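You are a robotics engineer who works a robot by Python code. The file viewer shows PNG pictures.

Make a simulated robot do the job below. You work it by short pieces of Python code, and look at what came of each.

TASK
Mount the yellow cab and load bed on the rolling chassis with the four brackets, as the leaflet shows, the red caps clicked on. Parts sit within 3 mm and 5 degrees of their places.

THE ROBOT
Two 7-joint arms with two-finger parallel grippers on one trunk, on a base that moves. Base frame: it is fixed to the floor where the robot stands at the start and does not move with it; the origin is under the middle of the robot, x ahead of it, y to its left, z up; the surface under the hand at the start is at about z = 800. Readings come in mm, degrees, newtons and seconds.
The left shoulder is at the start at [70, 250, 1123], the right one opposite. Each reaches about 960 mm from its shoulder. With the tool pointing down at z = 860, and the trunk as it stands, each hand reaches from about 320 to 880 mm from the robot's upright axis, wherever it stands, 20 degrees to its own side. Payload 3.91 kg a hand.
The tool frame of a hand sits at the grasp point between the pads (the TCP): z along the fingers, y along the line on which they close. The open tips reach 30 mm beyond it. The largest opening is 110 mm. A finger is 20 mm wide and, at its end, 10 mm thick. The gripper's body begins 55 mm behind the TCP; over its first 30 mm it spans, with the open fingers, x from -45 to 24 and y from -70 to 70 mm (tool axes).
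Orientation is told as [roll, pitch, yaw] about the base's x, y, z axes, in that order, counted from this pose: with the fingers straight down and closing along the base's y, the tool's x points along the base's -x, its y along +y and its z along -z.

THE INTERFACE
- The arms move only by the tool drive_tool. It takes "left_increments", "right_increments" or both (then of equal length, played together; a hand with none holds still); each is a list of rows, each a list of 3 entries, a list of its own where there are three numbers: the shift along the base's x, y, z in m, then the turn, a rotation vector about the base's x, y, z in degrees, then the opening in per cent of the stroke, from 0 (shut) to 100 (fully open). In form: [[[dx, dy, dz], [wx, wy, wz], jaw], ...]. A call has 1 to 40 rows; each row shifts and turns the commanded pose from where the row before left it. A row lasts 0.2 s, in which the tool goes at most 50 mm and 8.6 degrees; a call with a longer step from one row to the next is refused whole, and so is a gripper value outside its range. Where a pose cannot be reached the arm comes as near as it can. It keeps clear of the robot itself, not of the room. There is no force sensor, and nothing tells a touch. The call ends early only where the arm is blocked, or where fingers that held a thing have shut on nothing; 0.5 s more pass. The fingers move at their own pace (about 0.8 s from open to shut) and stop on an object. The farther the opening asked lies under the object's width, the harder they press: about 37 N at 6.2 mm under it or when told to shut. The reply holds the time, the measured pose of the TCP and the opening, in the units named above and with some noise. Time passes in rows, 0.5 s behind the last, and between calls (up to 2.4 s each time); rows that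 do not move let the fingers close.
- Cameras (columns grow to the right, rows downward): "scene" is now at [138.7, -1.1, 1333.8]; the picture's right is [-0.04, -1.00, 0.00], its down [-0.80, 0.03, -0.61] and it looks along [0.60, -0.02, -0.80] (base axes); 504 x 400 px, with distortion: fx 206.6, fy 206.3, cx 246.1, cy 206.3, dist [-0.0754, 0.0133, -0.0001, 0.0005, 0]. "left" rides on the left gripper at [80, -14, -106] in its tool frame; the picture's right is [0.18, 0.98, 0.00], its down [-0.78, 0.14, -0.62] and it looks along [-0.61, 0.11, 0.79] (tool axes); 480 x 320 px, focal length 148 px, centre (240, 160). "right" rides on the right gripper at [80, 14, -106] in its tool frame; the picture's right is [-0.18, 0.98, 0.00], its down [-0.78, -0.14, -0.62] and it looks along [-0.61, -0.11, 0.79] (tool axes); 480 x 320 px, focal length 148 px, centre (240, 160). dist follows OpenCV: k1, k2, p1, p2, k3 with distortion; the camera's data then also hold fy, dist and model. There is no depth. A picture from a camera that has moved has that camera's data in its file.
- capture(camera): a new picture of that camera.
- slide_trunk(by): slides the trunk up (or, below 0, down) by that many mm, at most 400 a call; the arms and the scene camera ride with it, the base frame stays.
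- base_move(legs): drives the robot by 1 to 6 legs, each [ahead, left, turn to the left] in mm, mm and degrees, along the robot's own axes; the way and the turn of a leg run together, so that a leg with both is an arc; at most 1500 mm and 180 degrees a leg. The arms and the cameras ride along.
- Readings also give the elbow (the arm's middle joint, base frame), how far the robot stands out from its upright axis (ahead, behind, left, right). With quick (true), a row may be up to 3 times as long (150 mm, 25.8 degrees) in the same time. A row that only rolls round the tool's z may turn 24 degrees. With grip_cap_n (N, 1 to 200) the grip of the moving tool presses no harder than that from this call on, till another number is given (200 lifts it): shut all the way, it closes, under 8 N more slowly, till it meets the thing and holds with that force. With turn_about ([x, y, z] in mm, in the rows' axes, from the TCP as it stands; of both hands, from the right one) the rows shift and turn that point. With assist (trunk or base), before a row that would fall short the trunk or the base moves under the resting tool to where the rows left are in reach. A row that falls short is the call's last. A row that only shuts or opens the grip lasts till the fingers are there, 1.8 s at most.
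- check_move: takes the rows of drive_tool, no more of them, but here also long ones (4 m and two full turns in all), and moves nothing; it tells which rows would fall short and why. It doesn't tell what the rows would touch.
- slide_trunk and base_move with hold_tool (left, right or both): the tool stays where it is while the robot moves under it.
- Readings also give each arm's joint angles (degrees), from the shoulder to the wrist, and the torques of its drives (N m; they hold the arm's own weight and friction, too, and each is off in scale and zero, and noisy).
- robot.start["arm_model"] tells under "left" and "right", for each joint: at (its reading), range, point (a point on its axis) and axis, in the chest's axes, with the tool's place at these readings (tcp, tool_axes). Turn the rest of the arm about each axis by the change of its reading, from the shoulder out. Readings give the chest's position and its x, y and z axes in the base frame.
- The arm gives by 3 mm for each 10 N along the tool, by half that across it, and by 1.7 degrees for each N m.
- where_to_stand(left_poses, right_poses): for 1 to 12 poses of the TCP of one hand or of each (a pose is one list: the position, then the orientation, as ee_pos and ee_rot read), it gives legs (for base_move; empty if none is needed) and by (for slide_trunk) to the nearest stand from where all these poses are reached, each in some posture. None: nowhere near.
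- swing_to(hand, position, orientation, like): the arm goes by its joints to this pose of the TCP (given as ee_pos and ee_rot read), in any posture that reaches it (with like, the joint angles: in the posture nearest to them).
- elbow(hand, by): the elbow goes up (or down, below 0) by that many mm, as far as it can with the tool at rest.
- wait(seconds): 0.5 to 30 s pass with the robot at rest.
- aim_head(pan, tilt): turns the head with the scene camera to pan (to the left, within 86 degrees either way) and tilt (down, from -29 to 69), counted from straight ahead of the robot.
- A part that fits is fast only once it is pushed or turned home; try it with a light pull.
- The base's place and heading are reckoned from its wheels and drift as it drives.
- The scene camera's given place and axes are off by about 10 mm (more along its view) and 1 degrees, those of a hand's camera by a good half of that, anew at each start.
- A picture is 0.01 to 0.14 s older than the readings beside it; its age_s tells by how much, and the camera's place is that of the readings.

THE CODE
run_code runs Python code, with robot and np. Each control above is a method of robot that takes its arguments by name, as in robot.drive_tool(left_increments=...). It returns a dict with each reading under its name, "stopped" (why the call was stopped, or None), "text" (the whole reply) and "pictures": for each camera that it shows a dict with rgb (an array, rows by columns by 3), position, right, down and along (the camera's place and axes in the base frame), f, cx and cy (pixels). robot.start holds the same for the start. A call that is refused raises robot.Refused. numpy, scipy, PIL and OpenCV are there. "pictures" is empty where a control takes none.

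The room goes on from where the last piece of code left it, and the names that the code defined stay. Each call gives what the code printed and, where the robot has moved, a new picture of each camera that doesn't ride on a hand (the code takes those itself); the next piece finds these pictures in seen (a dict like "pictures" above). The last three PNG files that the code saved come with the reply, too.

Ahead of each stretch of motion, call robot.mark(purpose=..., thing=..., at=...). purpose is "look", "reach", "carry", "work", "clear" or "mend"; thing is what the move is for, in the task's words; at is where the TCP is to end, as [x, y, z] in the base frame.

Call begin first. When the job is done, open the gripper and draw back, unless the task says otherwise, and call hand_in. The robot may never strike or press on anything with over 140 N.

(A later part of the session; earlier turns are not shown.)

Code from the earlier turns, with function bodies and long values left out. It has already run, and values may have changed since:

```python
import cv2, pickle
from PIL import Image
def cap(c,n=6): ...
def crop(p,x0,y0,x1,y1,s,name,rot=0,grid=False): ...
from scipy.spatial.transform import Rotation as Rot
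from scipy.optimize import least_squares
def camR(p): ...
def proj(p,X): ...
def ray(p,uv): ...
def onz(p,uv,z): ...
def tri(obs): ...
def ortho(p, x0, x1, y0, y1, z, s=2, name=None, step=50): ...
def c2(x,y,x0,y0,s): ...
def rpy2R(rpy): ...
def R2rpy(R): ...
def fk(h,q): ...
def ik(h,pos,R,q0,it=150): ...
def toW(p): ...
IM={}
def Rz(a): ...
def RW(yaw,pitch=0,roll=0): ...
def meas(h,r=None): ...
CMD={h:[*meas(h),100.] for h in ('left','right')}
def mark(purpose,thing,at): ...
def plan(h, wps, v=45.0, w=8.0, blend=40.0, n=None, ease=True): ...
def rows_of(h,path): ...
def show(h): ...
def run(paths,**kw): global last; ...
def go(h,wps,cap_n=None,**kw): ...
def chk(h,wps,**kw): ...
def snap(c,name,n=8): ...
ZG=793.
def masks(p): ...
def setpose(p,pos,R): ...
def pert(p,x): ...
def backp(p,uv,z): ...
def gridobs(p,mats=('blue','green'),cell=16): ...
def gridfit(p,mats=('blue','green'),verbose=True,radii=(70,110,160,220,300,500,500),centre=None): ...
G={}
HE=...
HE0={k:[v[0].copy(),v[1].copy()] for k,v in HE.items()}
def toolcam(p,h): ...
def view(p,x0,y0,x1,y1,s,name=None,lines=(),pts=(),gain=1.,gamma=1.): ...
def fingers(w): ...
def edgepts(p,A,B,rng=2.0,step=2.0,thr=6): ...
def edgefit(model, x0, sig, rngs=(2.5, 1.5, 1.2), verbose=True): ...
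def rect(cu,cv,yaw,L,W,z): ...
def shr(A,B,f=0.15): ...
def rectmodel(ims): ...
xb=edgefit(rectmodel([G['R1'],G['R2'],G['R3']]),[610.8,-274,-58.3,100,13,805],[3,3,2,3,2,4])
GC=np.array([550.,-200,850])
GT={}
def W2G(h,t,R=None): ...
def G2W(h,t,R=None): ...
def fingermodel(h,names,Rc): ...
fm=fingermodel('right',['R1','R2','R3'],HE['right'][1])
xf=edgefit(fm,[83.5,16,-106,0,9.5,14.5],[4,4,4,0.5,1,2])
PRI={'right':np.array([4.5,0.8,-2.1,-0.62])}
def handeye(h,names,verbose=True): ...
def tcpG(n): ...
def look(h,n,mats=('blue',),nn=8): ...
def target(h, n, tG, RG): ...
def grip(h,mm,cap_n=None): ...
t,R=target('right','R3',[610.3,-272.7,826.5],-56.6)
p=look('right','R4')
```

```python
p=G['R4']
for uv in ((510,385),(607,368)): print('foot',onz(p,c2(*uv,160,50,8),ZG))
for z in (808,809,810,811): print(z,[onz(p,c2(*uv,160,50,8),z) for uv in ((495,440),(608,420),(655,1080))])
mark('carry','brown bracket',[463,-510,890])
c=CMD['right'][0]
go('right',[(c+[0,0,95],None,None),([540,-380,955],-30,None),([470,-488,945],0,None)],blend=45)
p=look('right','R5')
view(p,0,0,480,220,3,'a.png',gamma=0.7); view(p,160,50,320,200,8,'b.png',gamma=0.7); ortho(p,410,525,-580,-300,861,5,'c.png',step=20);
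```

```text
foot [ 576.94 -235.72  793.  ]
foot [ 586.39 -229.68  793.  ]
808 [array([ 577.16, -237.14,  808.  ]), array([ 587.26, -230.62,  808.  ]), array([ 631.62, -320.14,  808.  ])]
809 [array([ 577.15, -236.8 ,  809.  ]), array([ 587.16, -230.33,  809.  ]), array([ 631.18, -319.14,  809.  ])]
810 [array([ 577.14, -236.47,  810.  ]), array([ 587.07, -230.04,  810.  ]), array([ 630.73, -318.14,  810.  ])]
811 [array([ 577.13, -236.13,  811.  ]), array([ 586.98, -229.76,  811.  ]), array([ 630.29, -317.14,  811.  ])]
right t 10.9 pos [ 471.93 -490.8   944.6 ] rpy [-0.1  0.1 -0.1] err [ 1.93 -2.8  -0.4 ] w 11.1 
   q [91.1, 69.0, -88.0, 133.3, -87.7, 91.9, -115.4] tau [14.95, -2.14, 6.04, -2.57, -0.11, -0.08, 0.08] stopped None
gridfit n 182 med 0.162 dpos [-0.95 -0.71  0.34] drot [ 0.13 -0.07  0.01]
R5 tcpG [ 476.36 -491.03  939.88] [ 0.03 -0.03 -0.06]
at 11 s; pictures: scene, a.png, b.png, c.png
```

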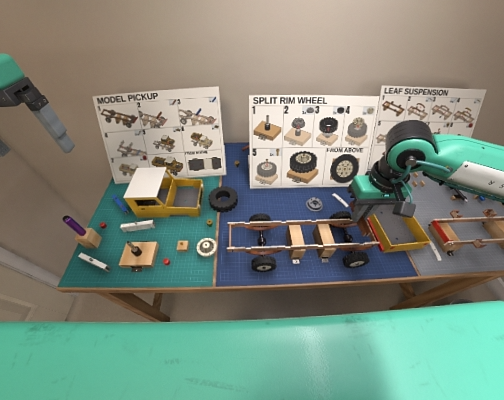

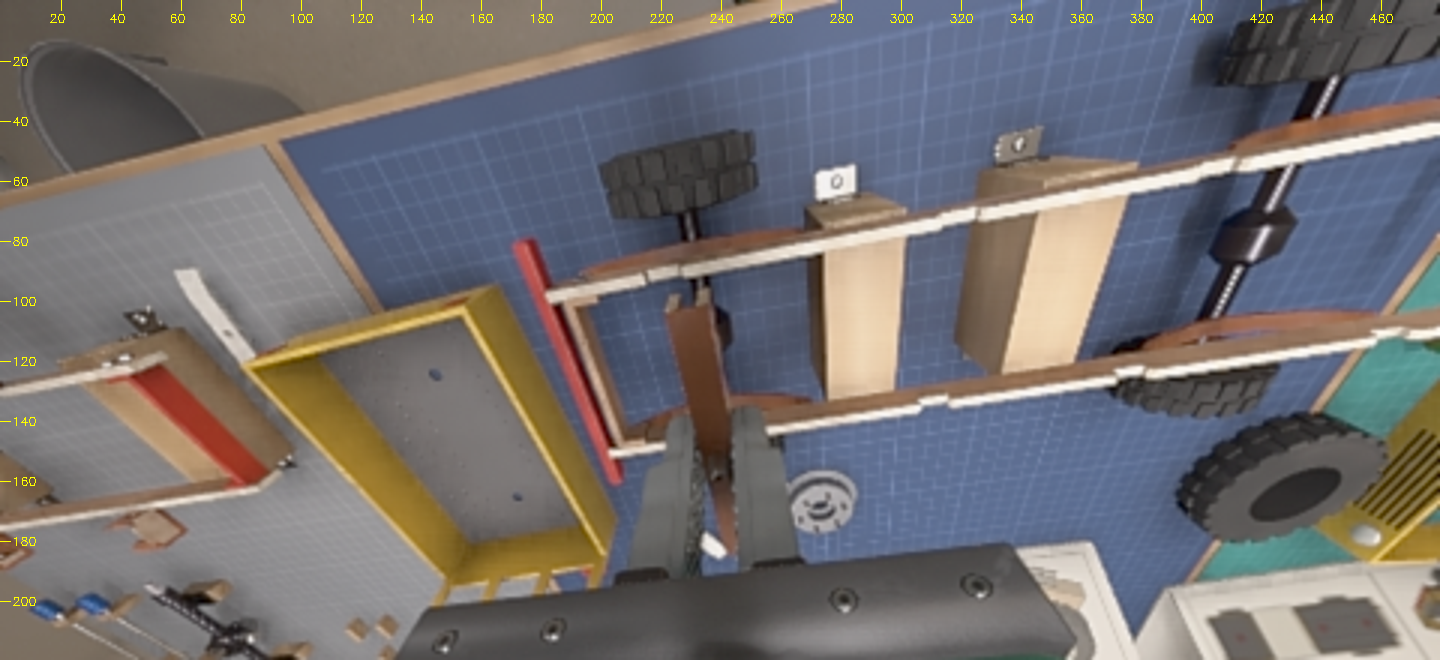

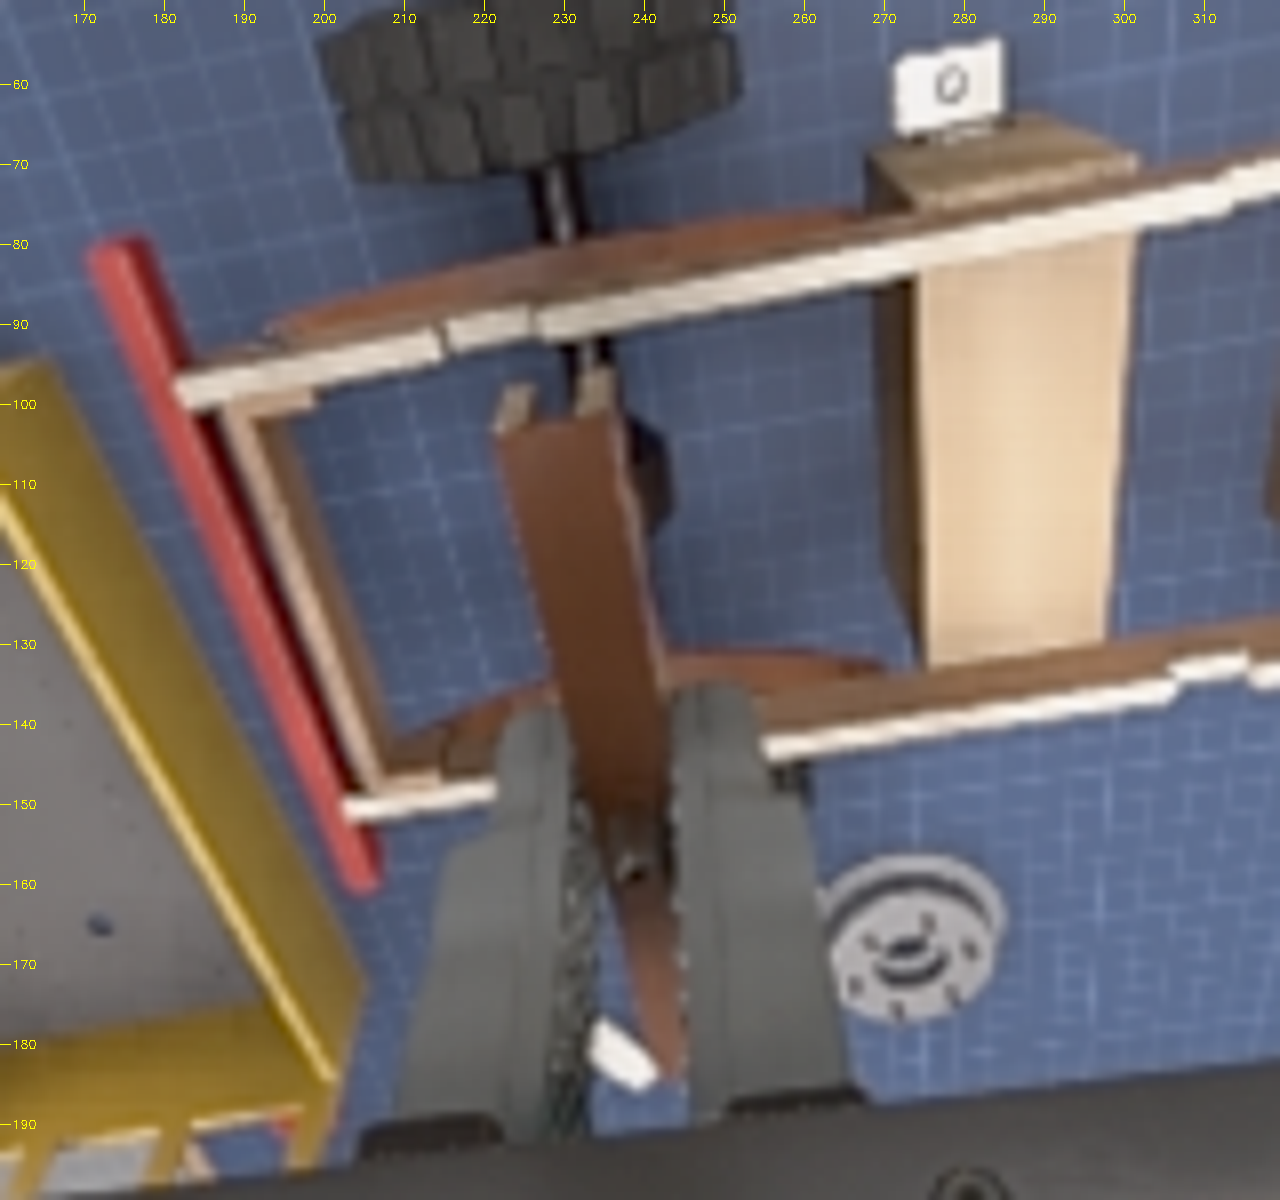

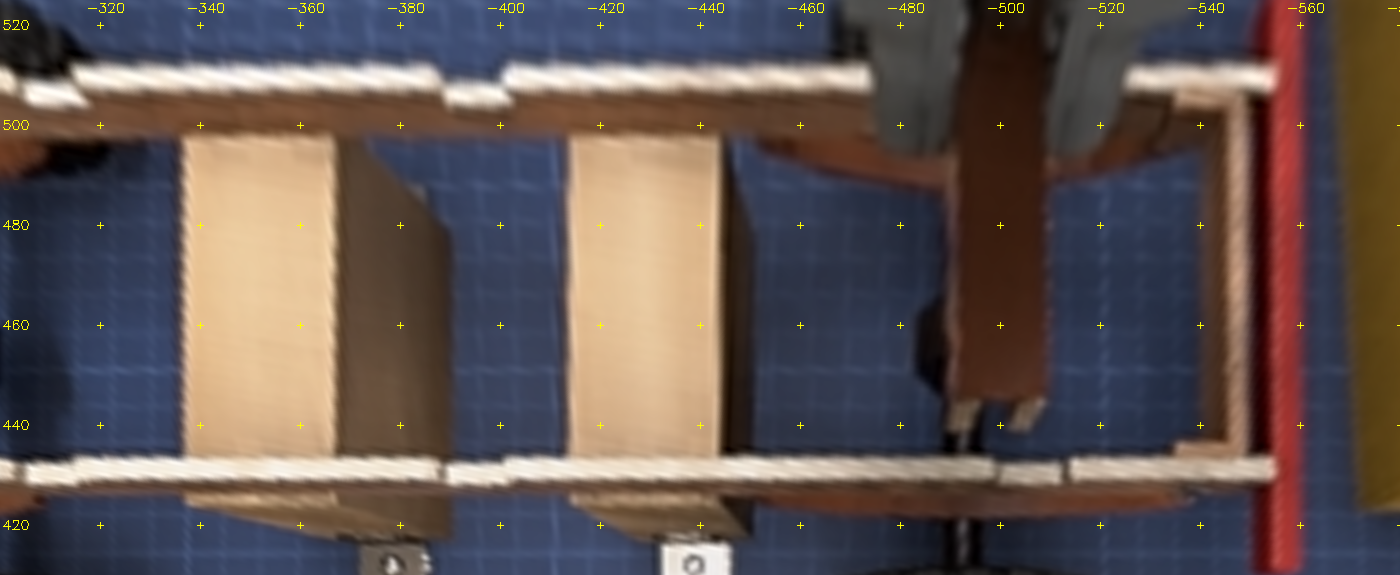

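```python
def chassis_segs(x):
    uc,yaw,sep,th,zt,dp,nw=x[:7]; vs=x[7:11]; v0,v1=x[11:13]
    f=lambda du,v,z: np.array([uc,-360,z])+Rz(yaw)@np.array([du,v+360,0])
    S=[]
    for s in (-1,1):
        br=[v0]+[a for v in vs for a in (v+nw/2,v-nw/2)]+[v1]
        for i in range(9):
            z=zt-(dp if i%2 else 0); m=3.5 if i%2 else 3
            for e in (-1,1): S.append(('l',f(s*sep/2+e*th/2,br[i]-m,z),f(s*sep/2+e*th/2,br[i+1]+m,z),0))
        for i,v in enumerate(br): S.append(('x',f(s*sep/2-th/3,v,zt),f(s*sep/2+th/3,v,zt),1 if i%2==0 else -1))
    return S
def chassis_lines(x):
    uc,yaw,sep,th,zt,dp,nw=x[:7]; vs=x[7:11]; v0,v1=x[11:13]
    f=lambda du,v,z: np.array([uc,-360,z])+Rz(yaw)@np.array([du,v+360,0]); L=[]
    br=[v0]+[a for v in vs for a in (v+nw/2,v-nw/2)]+[v1]
    for s in (-1,1):
        for i in range(9):
            z=zt-(dp if i%2 else 0); L.append([f(s*sep/2+e*th/2,br[i+k],z) for e,k in ((-1,0),(-1,1),(1,1),(1,0),(-1,0))])
    return L
def chm(names):
    def m(x):
        out=[]
        for n in names:
            for k,A,B,sg in chassis_segs(x):
                if k=='l': out.append((G[n],A,B))
        return out
    return m
xc=np.array([469,0,76.5,4,863.5,4,13.5,-212,-311,-396,-506,-158,-555])
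xc=edgefit(chm(['R2','R3','R5']),xc,[2,.5,2,1,3,2,.01,.01,.01,.01,.01,.01,.01],rngs=(1.5,1.0,0.8))
view(G['R5'],175,45,425,160,6,'a.png',lines=chassis_lines(xc))
view(G['R2'],45,0,240,175,7,'b.png',lines=chassis_lines(xc))
view(G['R3'],0,0,160,260,5,'c.png',lines=chassis_lines(xc))
def bm(x):
    out=rectmodel([G['R1'],G['R2'],G['R3']])(x[:6])
    d=Rz(x[2])@[x[8],x[6],0]; c=rect(x[0]+d[0],x[1]+d[1],x[2]+x[7],*x[3:6]); p=G['R4']
    out+=[(p,c[0]*.97+c[1]*.03,c[0]*.65+c[1]*.35),(p,c[3]*.97+c[2]*.03,c[3]*.7+c[2]*.3),(p,*shr(c[3],c[0])),(p,c[1]*.95+c[2]*.05,c[1]*.7+c[2]*.3),(p,c[0]*.3+c[1]*.7,c[0]*.03+c[1]*.97)]
    a,b=c[0].copy(),c[3].copy(); a[2]=b[2]=ZG
    out+=[(p,a*.95+b*.05,a*.78+b*.22),(p,b*.95+a*.05,b*.78+a*.22)]
    return out
xb2=edgefit(bm,list(xb)+[-1.5,0,0],[3,3,2,3,2,4,2,1,.3])
```

```text
fit [ 468.65    0.03   76.33    3.65  864.39    3.36   13.5  -212.   -311.   -396.   -506.   -158.   -555.  ] sd [0.03 0.02 0.06 0.06 0.05 0.13 0.01 0.01 0.01 0.01 0.01 0.01 0.01] n 635 med 0.53
fit [ 610.17 -272.47  -56.54   98.13   12.4   810.29   -1.74    0.13    0.64] sd [0.13 0.23 0.2  0.36 0.12 0.48 0.13 0.25 0.15] n 184 med 0.26
at 11 s; pictures: a.png, b.png, c.png
```

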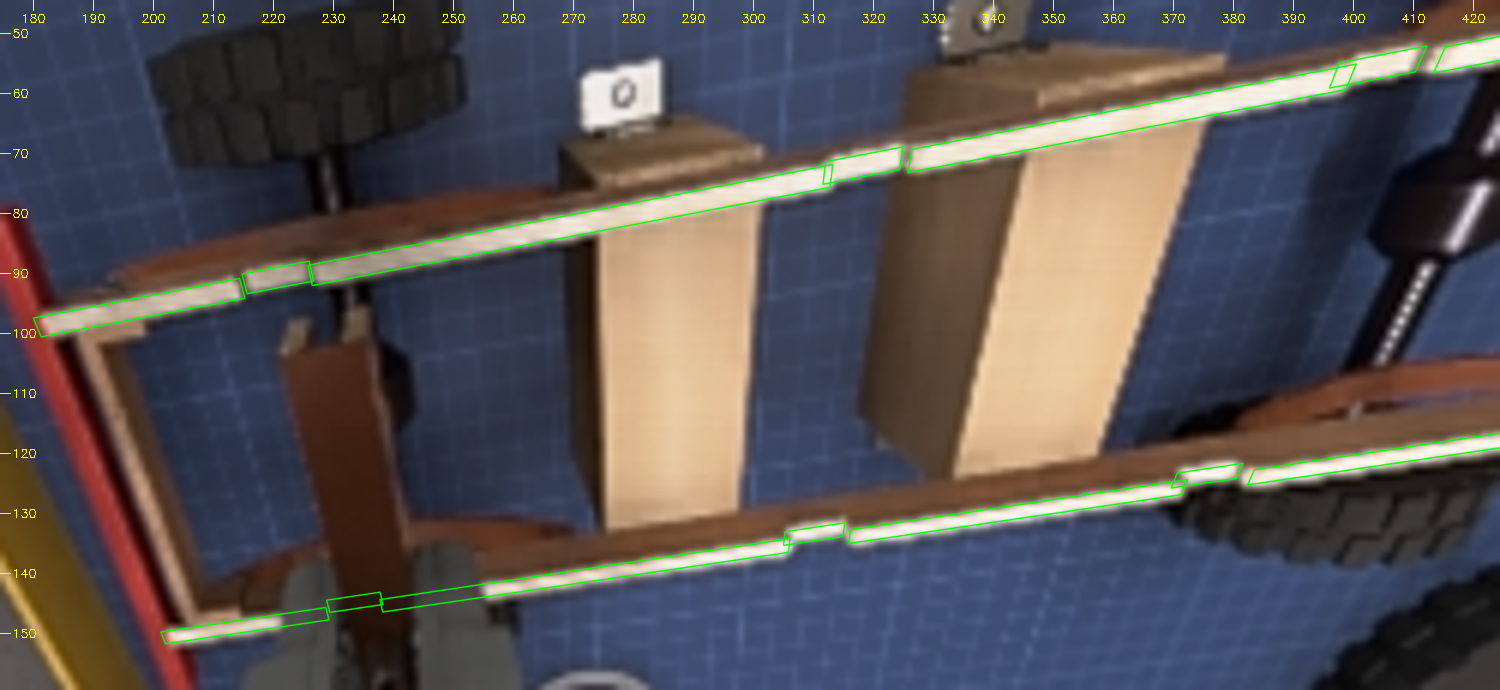

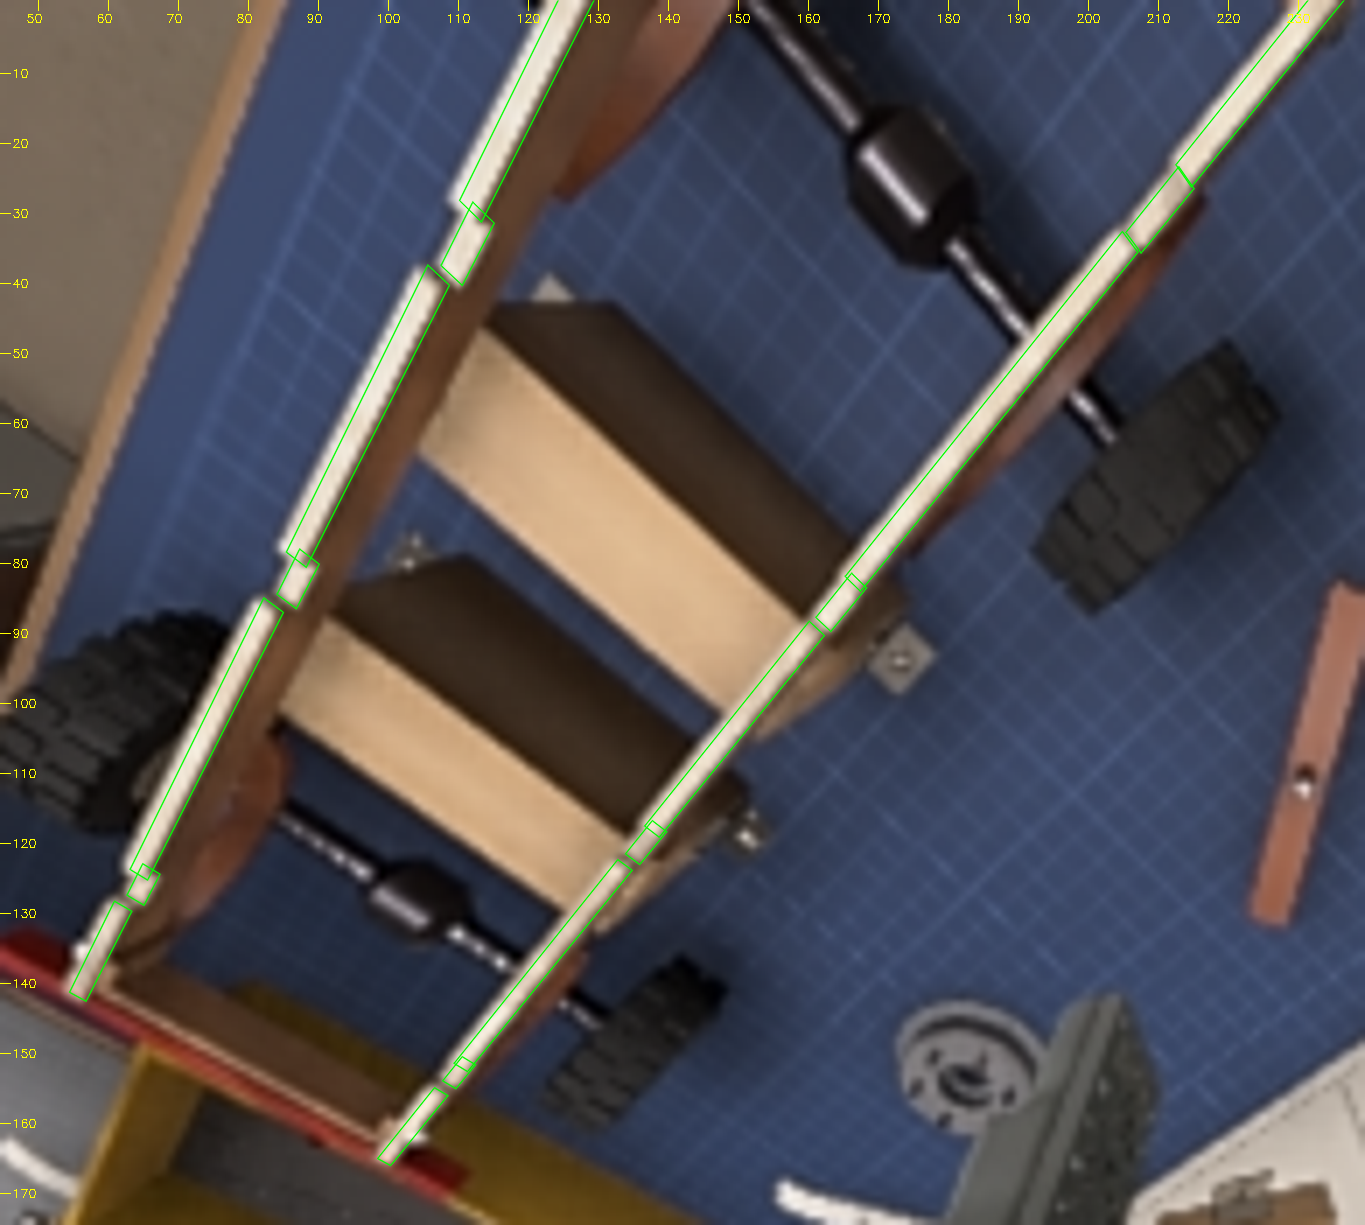

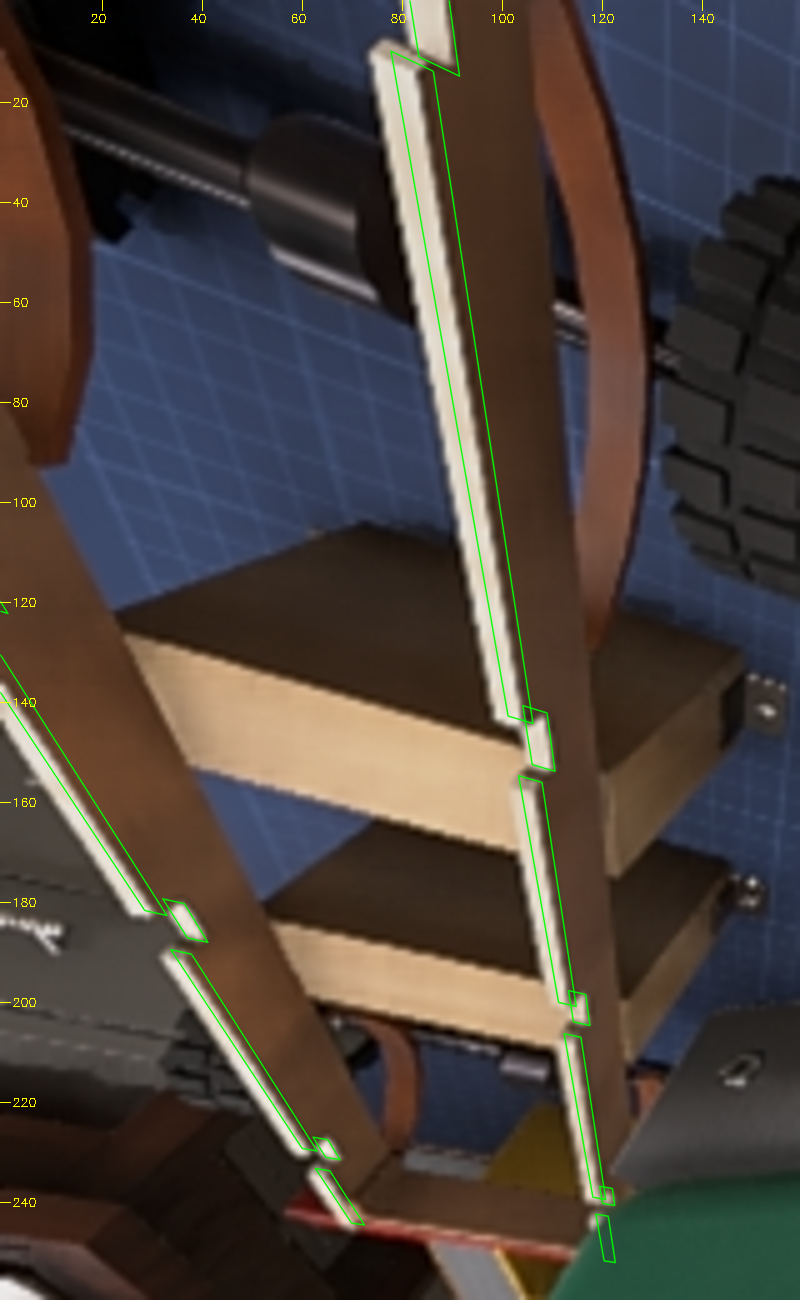

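```python
names=['R2','R3','R4','R5']; O=[gridobs(G[n],('blue',)) for n in names]
def res(x):
    r=[]
    for i,(n,o) in enumerate(zip(names,O)):
        p=pert(G[n],x[5+6*i:11+6*i]); p['f']=148+x[0]; p['cx']=239.5+x[1]; p['cy']=159.5+x[2]
        uv=o[:,:2]-[p['cx'],p['cy']]; uv=uv*(1+x[3]*1e-3*(uv**2).sum(1,keepdims=True)/148**2)+[p['cx'],p['cy']]
        X=backp(p,uv,ZG); X[:,1]=-350+(X[:,1]+350)*(1+x[4]/100)
        r.append((X[np.arange(len(o)),o[:,2].astype(int)]-o[:,3])*o[:,4]/0.1)
    return np.concatenate(r)
x0=np.zeros(5+6*len(names)); s=least_squares(res,x0,loss='soft_l1')
print(s.x[:5],np.sqrt(np.diag(np.linalg.inv(s.jac.T@s.jac)))[:5],np.median(np.abs(res(x0))),np.median(np.abs(s.fun))); print(s.x[5:].reshape(-1,6))
xc2=xc.copy(); xc2[4]=865.6; xc2[5]=4
xc2=edgefit(chm(['R2','R3','R4','R5']),xc2,[2,.5,2,1,3,2,.01,.01,.01,.01,.01,.01,.01],rngs=(1.5,1.2,1.0))
```

```text
[32.31 -0.23 30.52  0.12 -0.  ] [20.36  0.2  23.3   0.24  0.07] 0.6109181048549261 0.6272436324962043
[[-49.14  41.41  67.52  -6.83  -8.12   0.01]
 [-14.02  33.84  38.22  -9.82  -4.13   0.01]
 [-11.45  26.53  30.78  -9.76  -4.15  -0.01]
 [-51.88   9.21  55.54  -1.88 -10.46  -0.  ]]
fit [ 468.22    0.01   76.04    4.14  865.97    5.01   13.5  -212.   -311.   -396.   -506.   -158.   -555.  ] sd [0.02 0.01 0.03 0.03 0.02 0.04 0.01 0.01 0.01 0.01 0.01 0.01 0.01] n 1386 med 0.25
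at 11 s; pictures: none, as the robot has not moved
```

```python
xc=xc2
def strip(n,uc,vc,z,s=10):
    a=ortho(G[n],uc-9,uc+9,vc-18,vc+18,z,s,None,step=1000)
    for dv in (-6.5,6.5):
        X=int((18-dv)*s); cv2.line(a,(X,0),(X,5*s),(0,255,0),1); cv2.line(a,(X,13*s),(X,18*s),(0,255,0),1)
    cv2.putText(a,f'{n} {uc} {vc}',(2,12),0,0.45,(255,255,0),1); return a
Image.fromarray(np.vstack([np.hstack([strip(n,u,v,866) for v in (-212,-311,-396,-506)]) for n,u in (('R5',430.2),('R5',506.2),('R2',430.2),('R2',506.2),('R3',506.2),('R4',506.2))])).save('a.png')
handeye('right',['R1','R2','R3','R4','R5'])
d=Rz(xb2[2])@[xb2[8],xb2[6],0]; cB=np.array([xb2[0]+d[0],xb2[1]+d[1],ZG]); t,R=tcpG('R4')
offB=R.T@(cB-t); RB=R.T@RW(xb2[2]+xb2[7]); print(offB,Rot.from_matrix(RB).as_rotvec(degrees=True))
```

```text
right x [ 5.52  0.96 -2.09  0.16 -0.18 -0.47  5.21 -0.47 -5.41 -0.02 -0.02 -0.05]
[[ 1.04  0.26  0.45  0.87 -0.79  0.05]
 [ 0.32  1.62 -1.   -0.   -0.23 -0.18]
 [-0.63 -2.21 -0.73  0.28  0.45  0.09]
 [-0.56  0.46  1.77  0.05 -0.07  0.57]
 [ 0.59  0.75 -0.74 -0.79  0.57 -0.25]]
[ 0.18 -0.45 32.47] [ 0.1  -0.17 -0.61]
at 11 s; pictures: a.png
```

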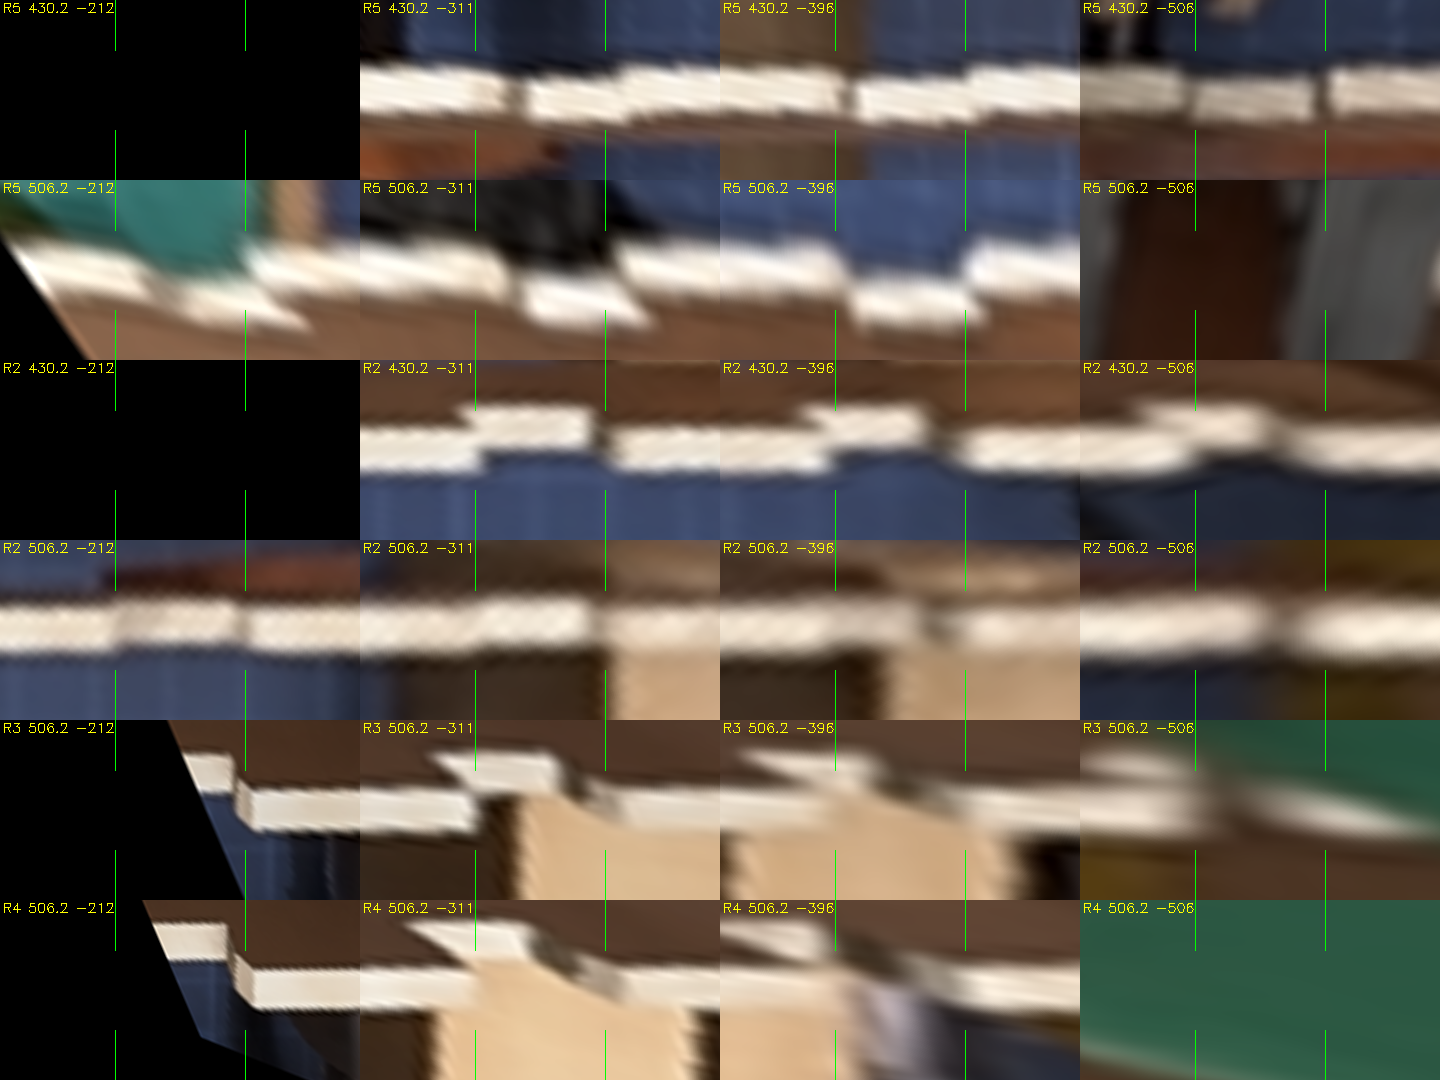

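```python
xc[7:11]=[-211.9,-311.8,-395.8,-505.8]; UC=468.2; NV=xc[7:11].copy()
def part_target(h,n,off,Rp,pos,yaw):
    R=RW(yaw)@Rp.T; return target(h,n,np.array(pos)-R@off,R)
def part_pose(n,off,Rp):
    t,R=tcpG(n); return t+R@off,R2rpy(R@Rp)
t,R=part_target('right','R5',offB,RB,[UC,NV[3],871],0)
go('right',[(t,R,None)],v=25)
p=look('right','R6'); print(part_pose('R6',offB,RB))
view(p,160,50,320,200,8,'a.png',gamma=0.7,lines=chassis_lines(xc));
```

```text
right t 12.2 pos [ 463.83 -502.28  908.3 ] rpy [ 0.   0.3 -0.6] err [ 1.97 -0.3  -0.33] w 11.1 
   q [87.4, 71.6, -91.7, 134.1, -93.4, 87.6, -116.5] tau [13.58, 0.11, 5.79, -1.68, -0.13, -0.21, -0.01] stopped None
gridfit n 166 med 0.224 dpos [ 0.17 -1.2  -0.68] drot [ 0.07 -0.06 -0.01]
R6 tcpG [ 469.04 -503.73  902.38] [ 0.05  0.22 -0.66]
(array([ 468.73, -504.15,  869.91]), array([-0.05,  0.05, -0.05]))
at 12 s; pictures: scene, a.png
```

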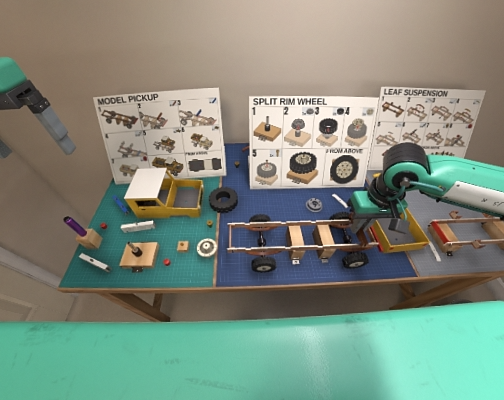

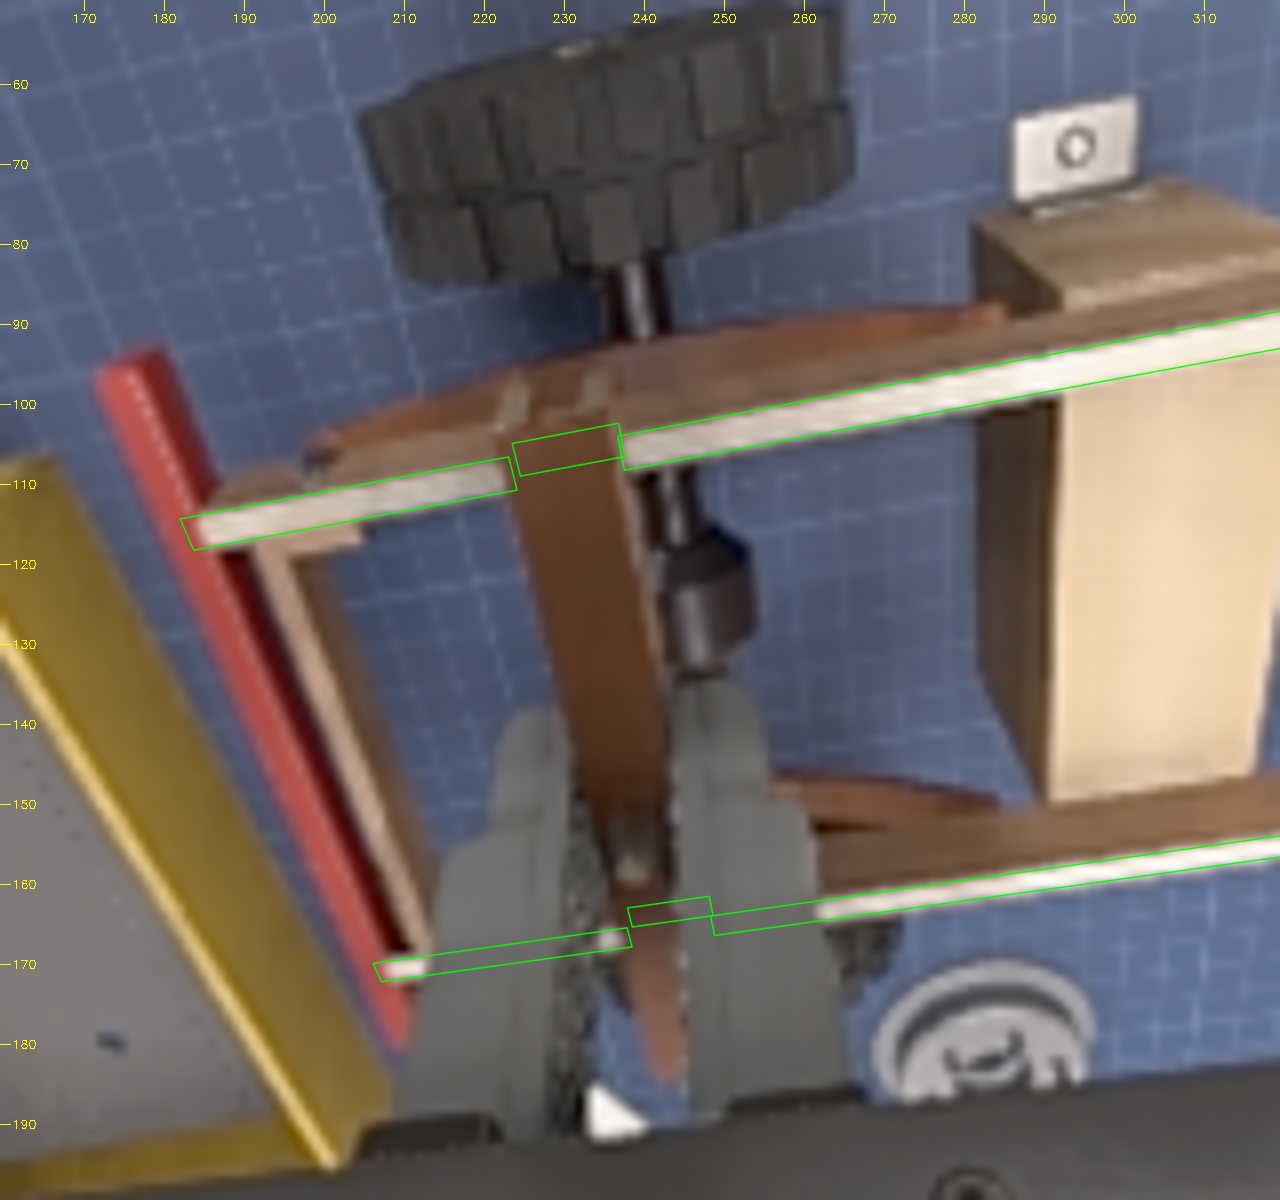

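```python
t1,R=part_target('right','R6',offB,RB,[UC,NV[3],867.5],0)
t2,R=part_target('right','R6',offB,RB,[UC,NV[3],858.5],0)
go('right',[(t1,R,None),(t2,R,None)],v=3,blend=1.5)
p=look('right','R7'); print(part_pose('R7',offB,RB))
view(p,160,50,320,200,8,'a.png',gamma=0.7);
```

```text
right t 13.2 pos [ 462.39 -503.03  899.  ] rpy [ 0.   0.3 -0.6] err [1.09 0.63 1.78] w 11.1 
   q [86.3, 71.9, -92.2, 134.3, -94.8, 86.7, -116.7] tau [12.19, -0.57, 4.62, -1.67, 0.14, -0.05, 0.02] stopped None
gridfit n 153 med 0.167 dpos [-0.7  -1.74 -0.18] drot [ 0.01 -0.11 -0.01]
R7 tcpG [ 466.81 -505.14  893.67] [-0.02  0.17 -0.66]
(array([ 466.53, -505.59,  861.2 ]), array([-0.11,  0.01, -0.05]))
at 13 s; pictures: scene, a.png
```

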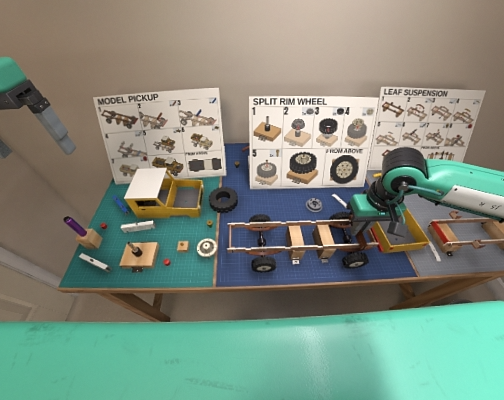

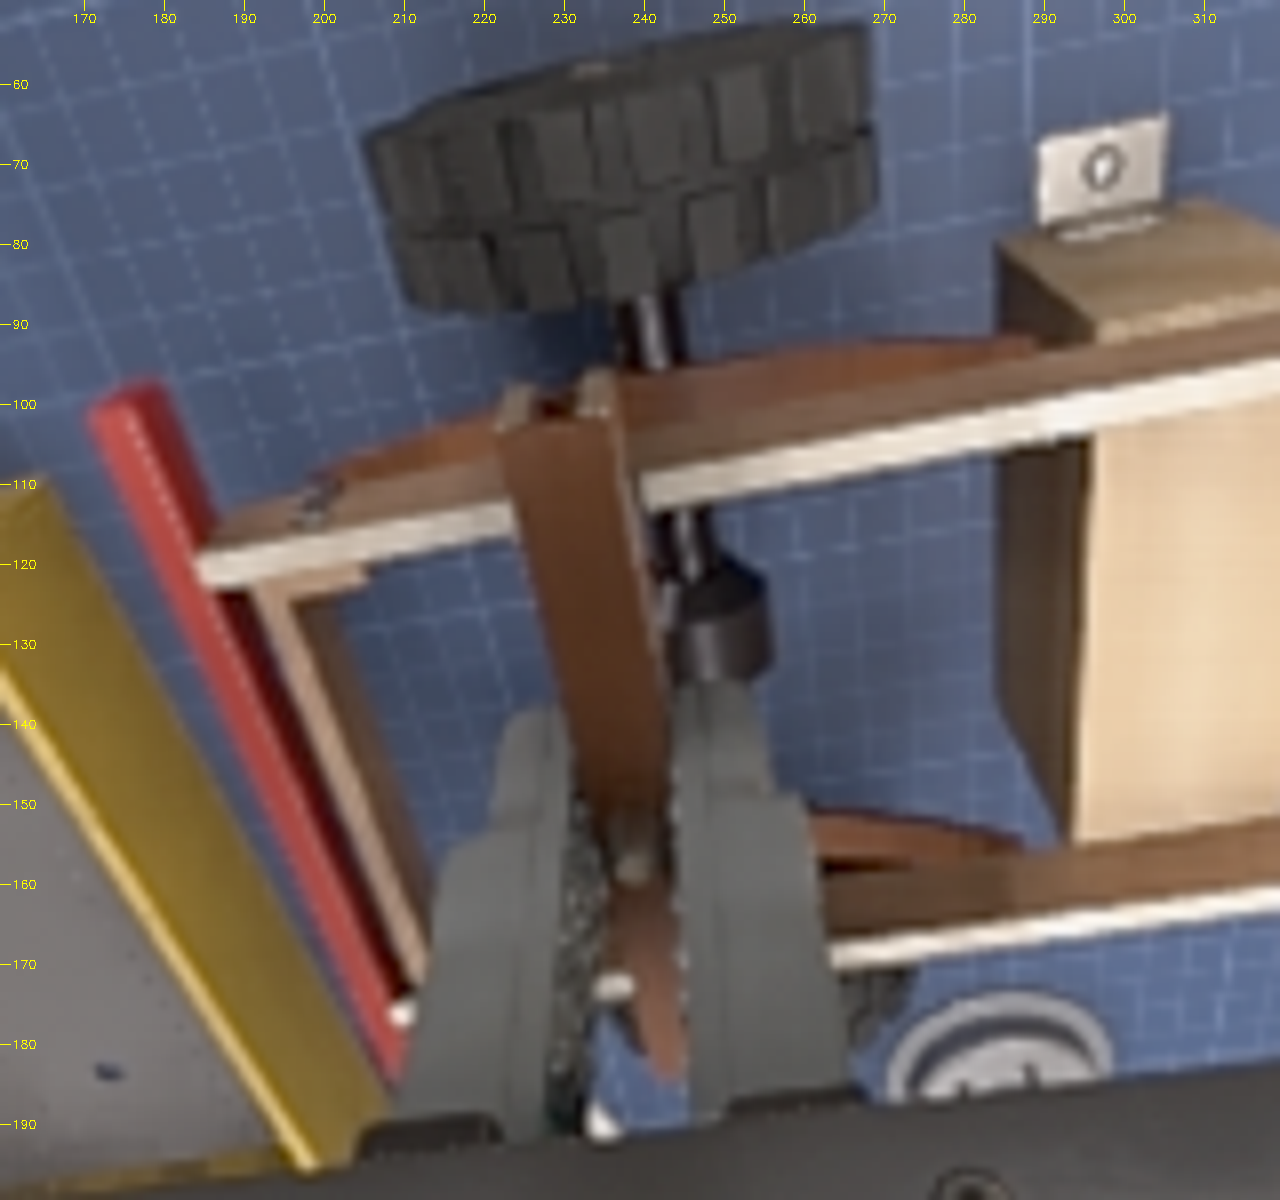

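```python
def railcheck(n):
    def m(x):
        y=xc.copy(); y[0]+=x[0]; y[4]+=x[1]; y[1]+=x[2]; return chm([n])(y)
    return edgefit(m,[0,0,0],[2,2,.5],rngs=(1.5,1.0))
for n in ('R5','R6','R7'): railcheck(n)
Image.fromarray(np.hstack([view(G[n],215,88,255,190,10,gamma=0.7) for n in ('R4','R5','R7')])).save('a.png')
view(IM['S1'],245,190,285,220,24,'b.png'); view(IM['S0'],130,208,180,242,24,'c.png');
```

```text
fit [-0.02  0.1  -0.  ] sd [0.06 0.16 0.02] n 462 med 0.21
fit [ 0.16 -0.03 -0.03] sd [0.07 0.13 0.02] n 434 med 0.22
fit [-0.07  0.18 -0.02] sd [0.07 0.12 0.02] n 446 med 0.2
at 13 s; pictures: a.png, b.png, c.png
```

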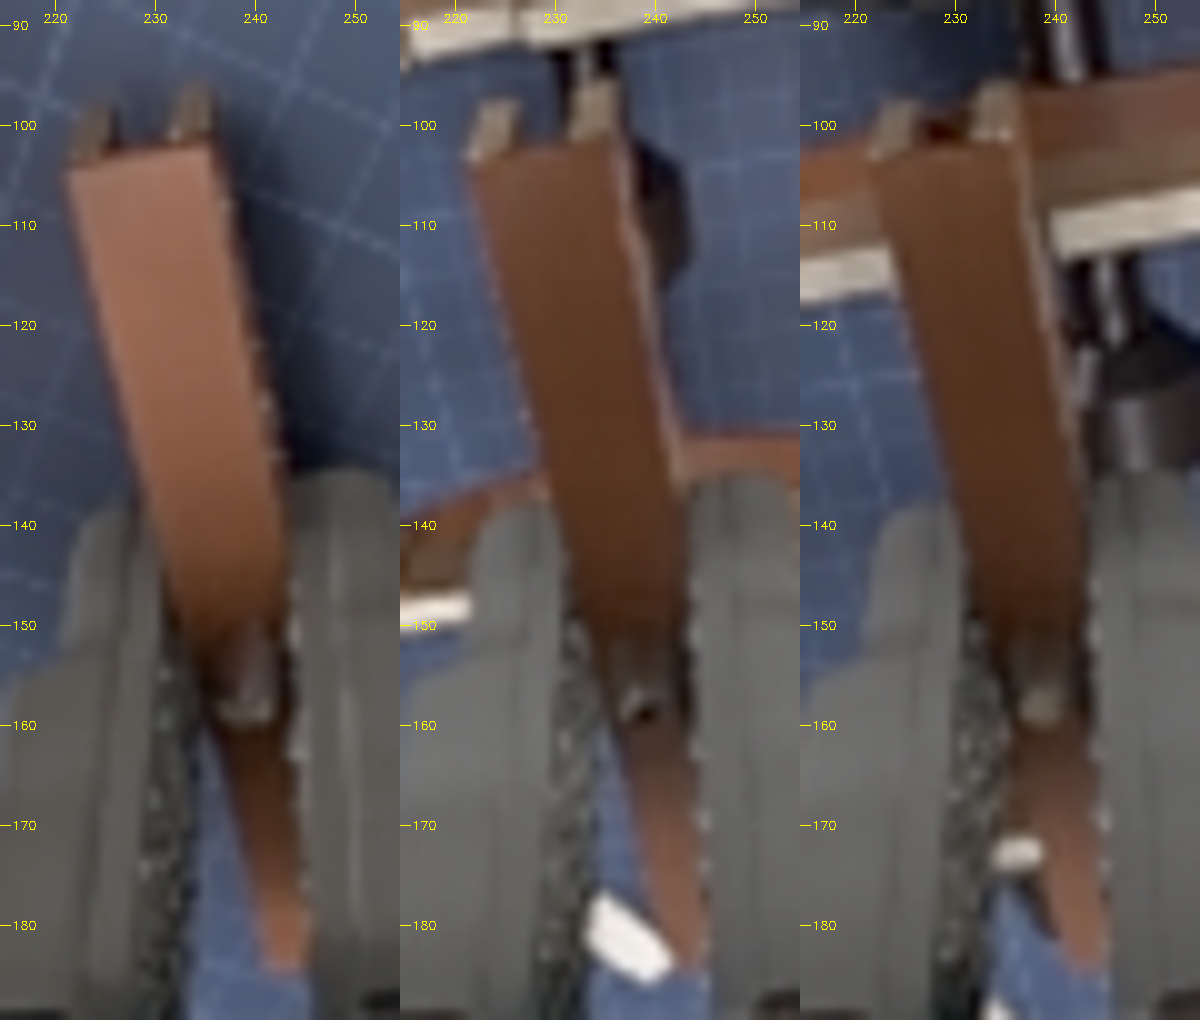

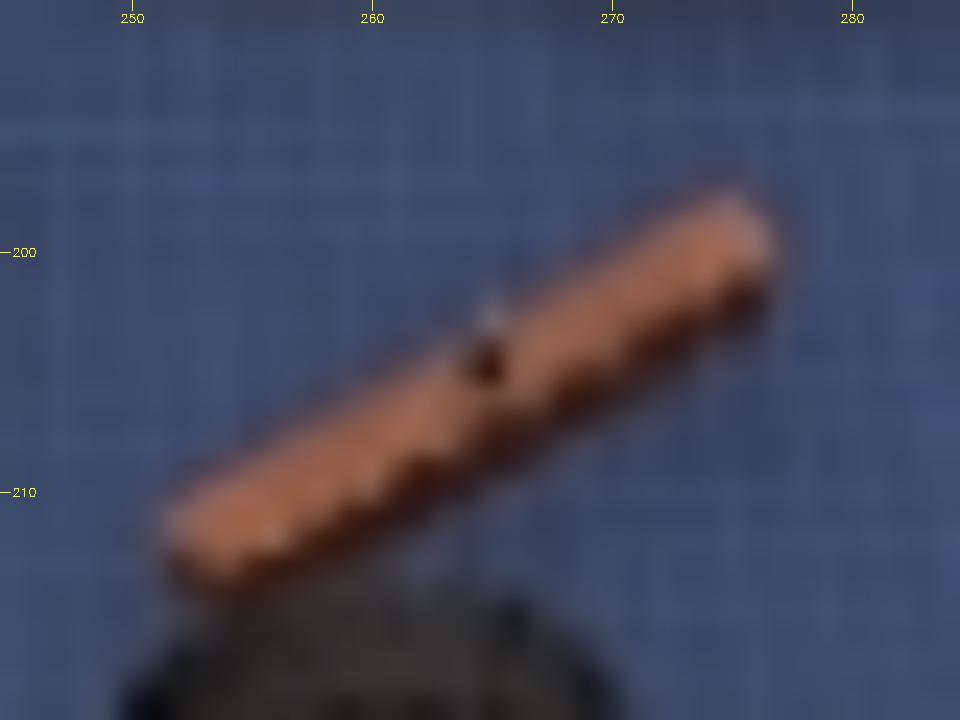

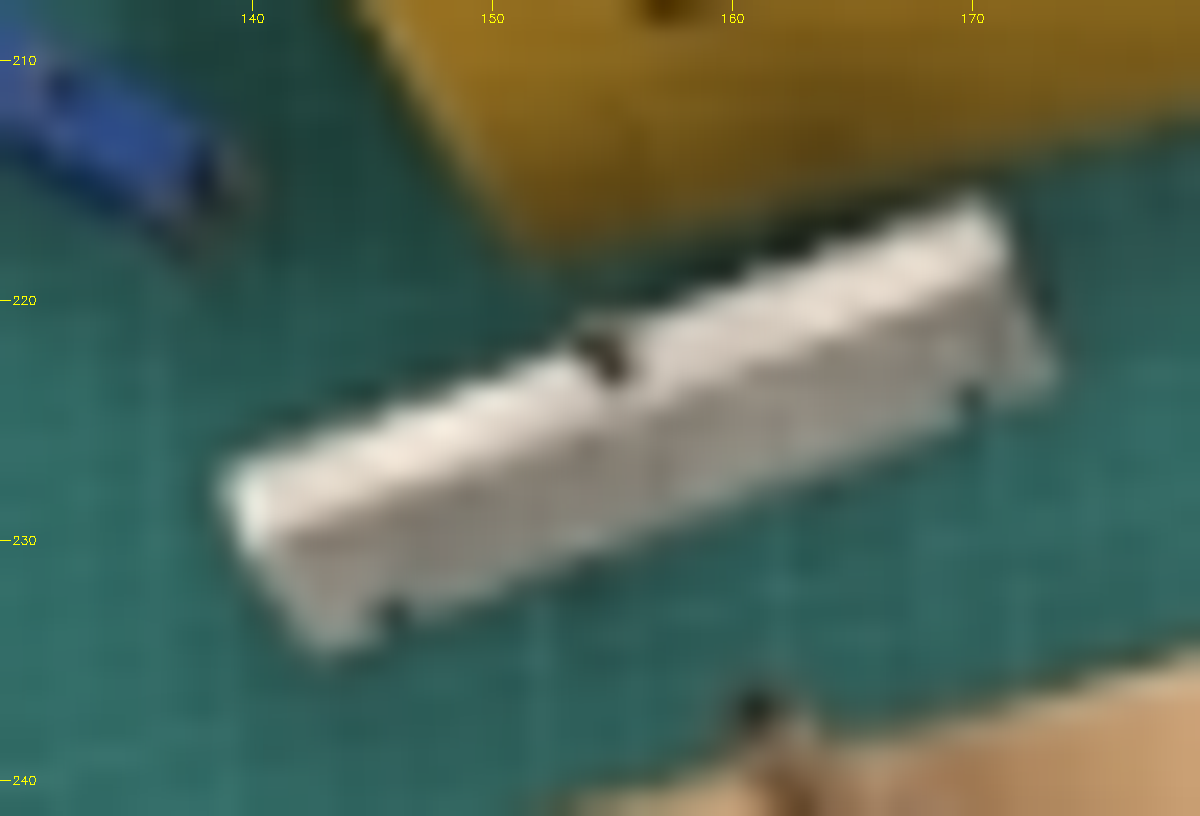

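```python
mark('work','brown bracket',[463,-504,892])
c=CMD['right'][0]
go('right',[(c+[2,-.2,1.5],None,None),(c+[2,-.2,-4],None,None)],v=2.5,blend=1)
p=look('right','R8'); print(part_pose('R8',offB,RB)); railcheck('R8')
view(p,160,50,320,200,8,'a.png',gamma=0.7);
```

```text
right t 14.3 pos [ 465.   -504.47  895.1 ] rpy [ 0.1  0.3 -0.5] err [ 1.7  -0.6   1.88] w 11.1 
   q [85.7, 71.8, -92.5, 133.8, -95.4, 86.2, -117.0] tau [13.65, 0.2, 5.58, -2.69, -0.11, 0.14, 0.09] stopped None
gridfit n 159 med 0.21 dpos [-1.57 -0.24 -1.2 ] drot [-0.08 -0.18 -0.03]
R8 tcpG [ 468.69 -505.27  888.87] [ 0.    0.1  -0.58]
(array([ 468.45, -505.72,  856.41]), array([-0.09, -0.06,  0.02]))
fit [-0.09  0.09 -0.03] sd [0.07 0.12 0.02] n 451 med 0.19
at 14 s; pictures: scene, a.png
```

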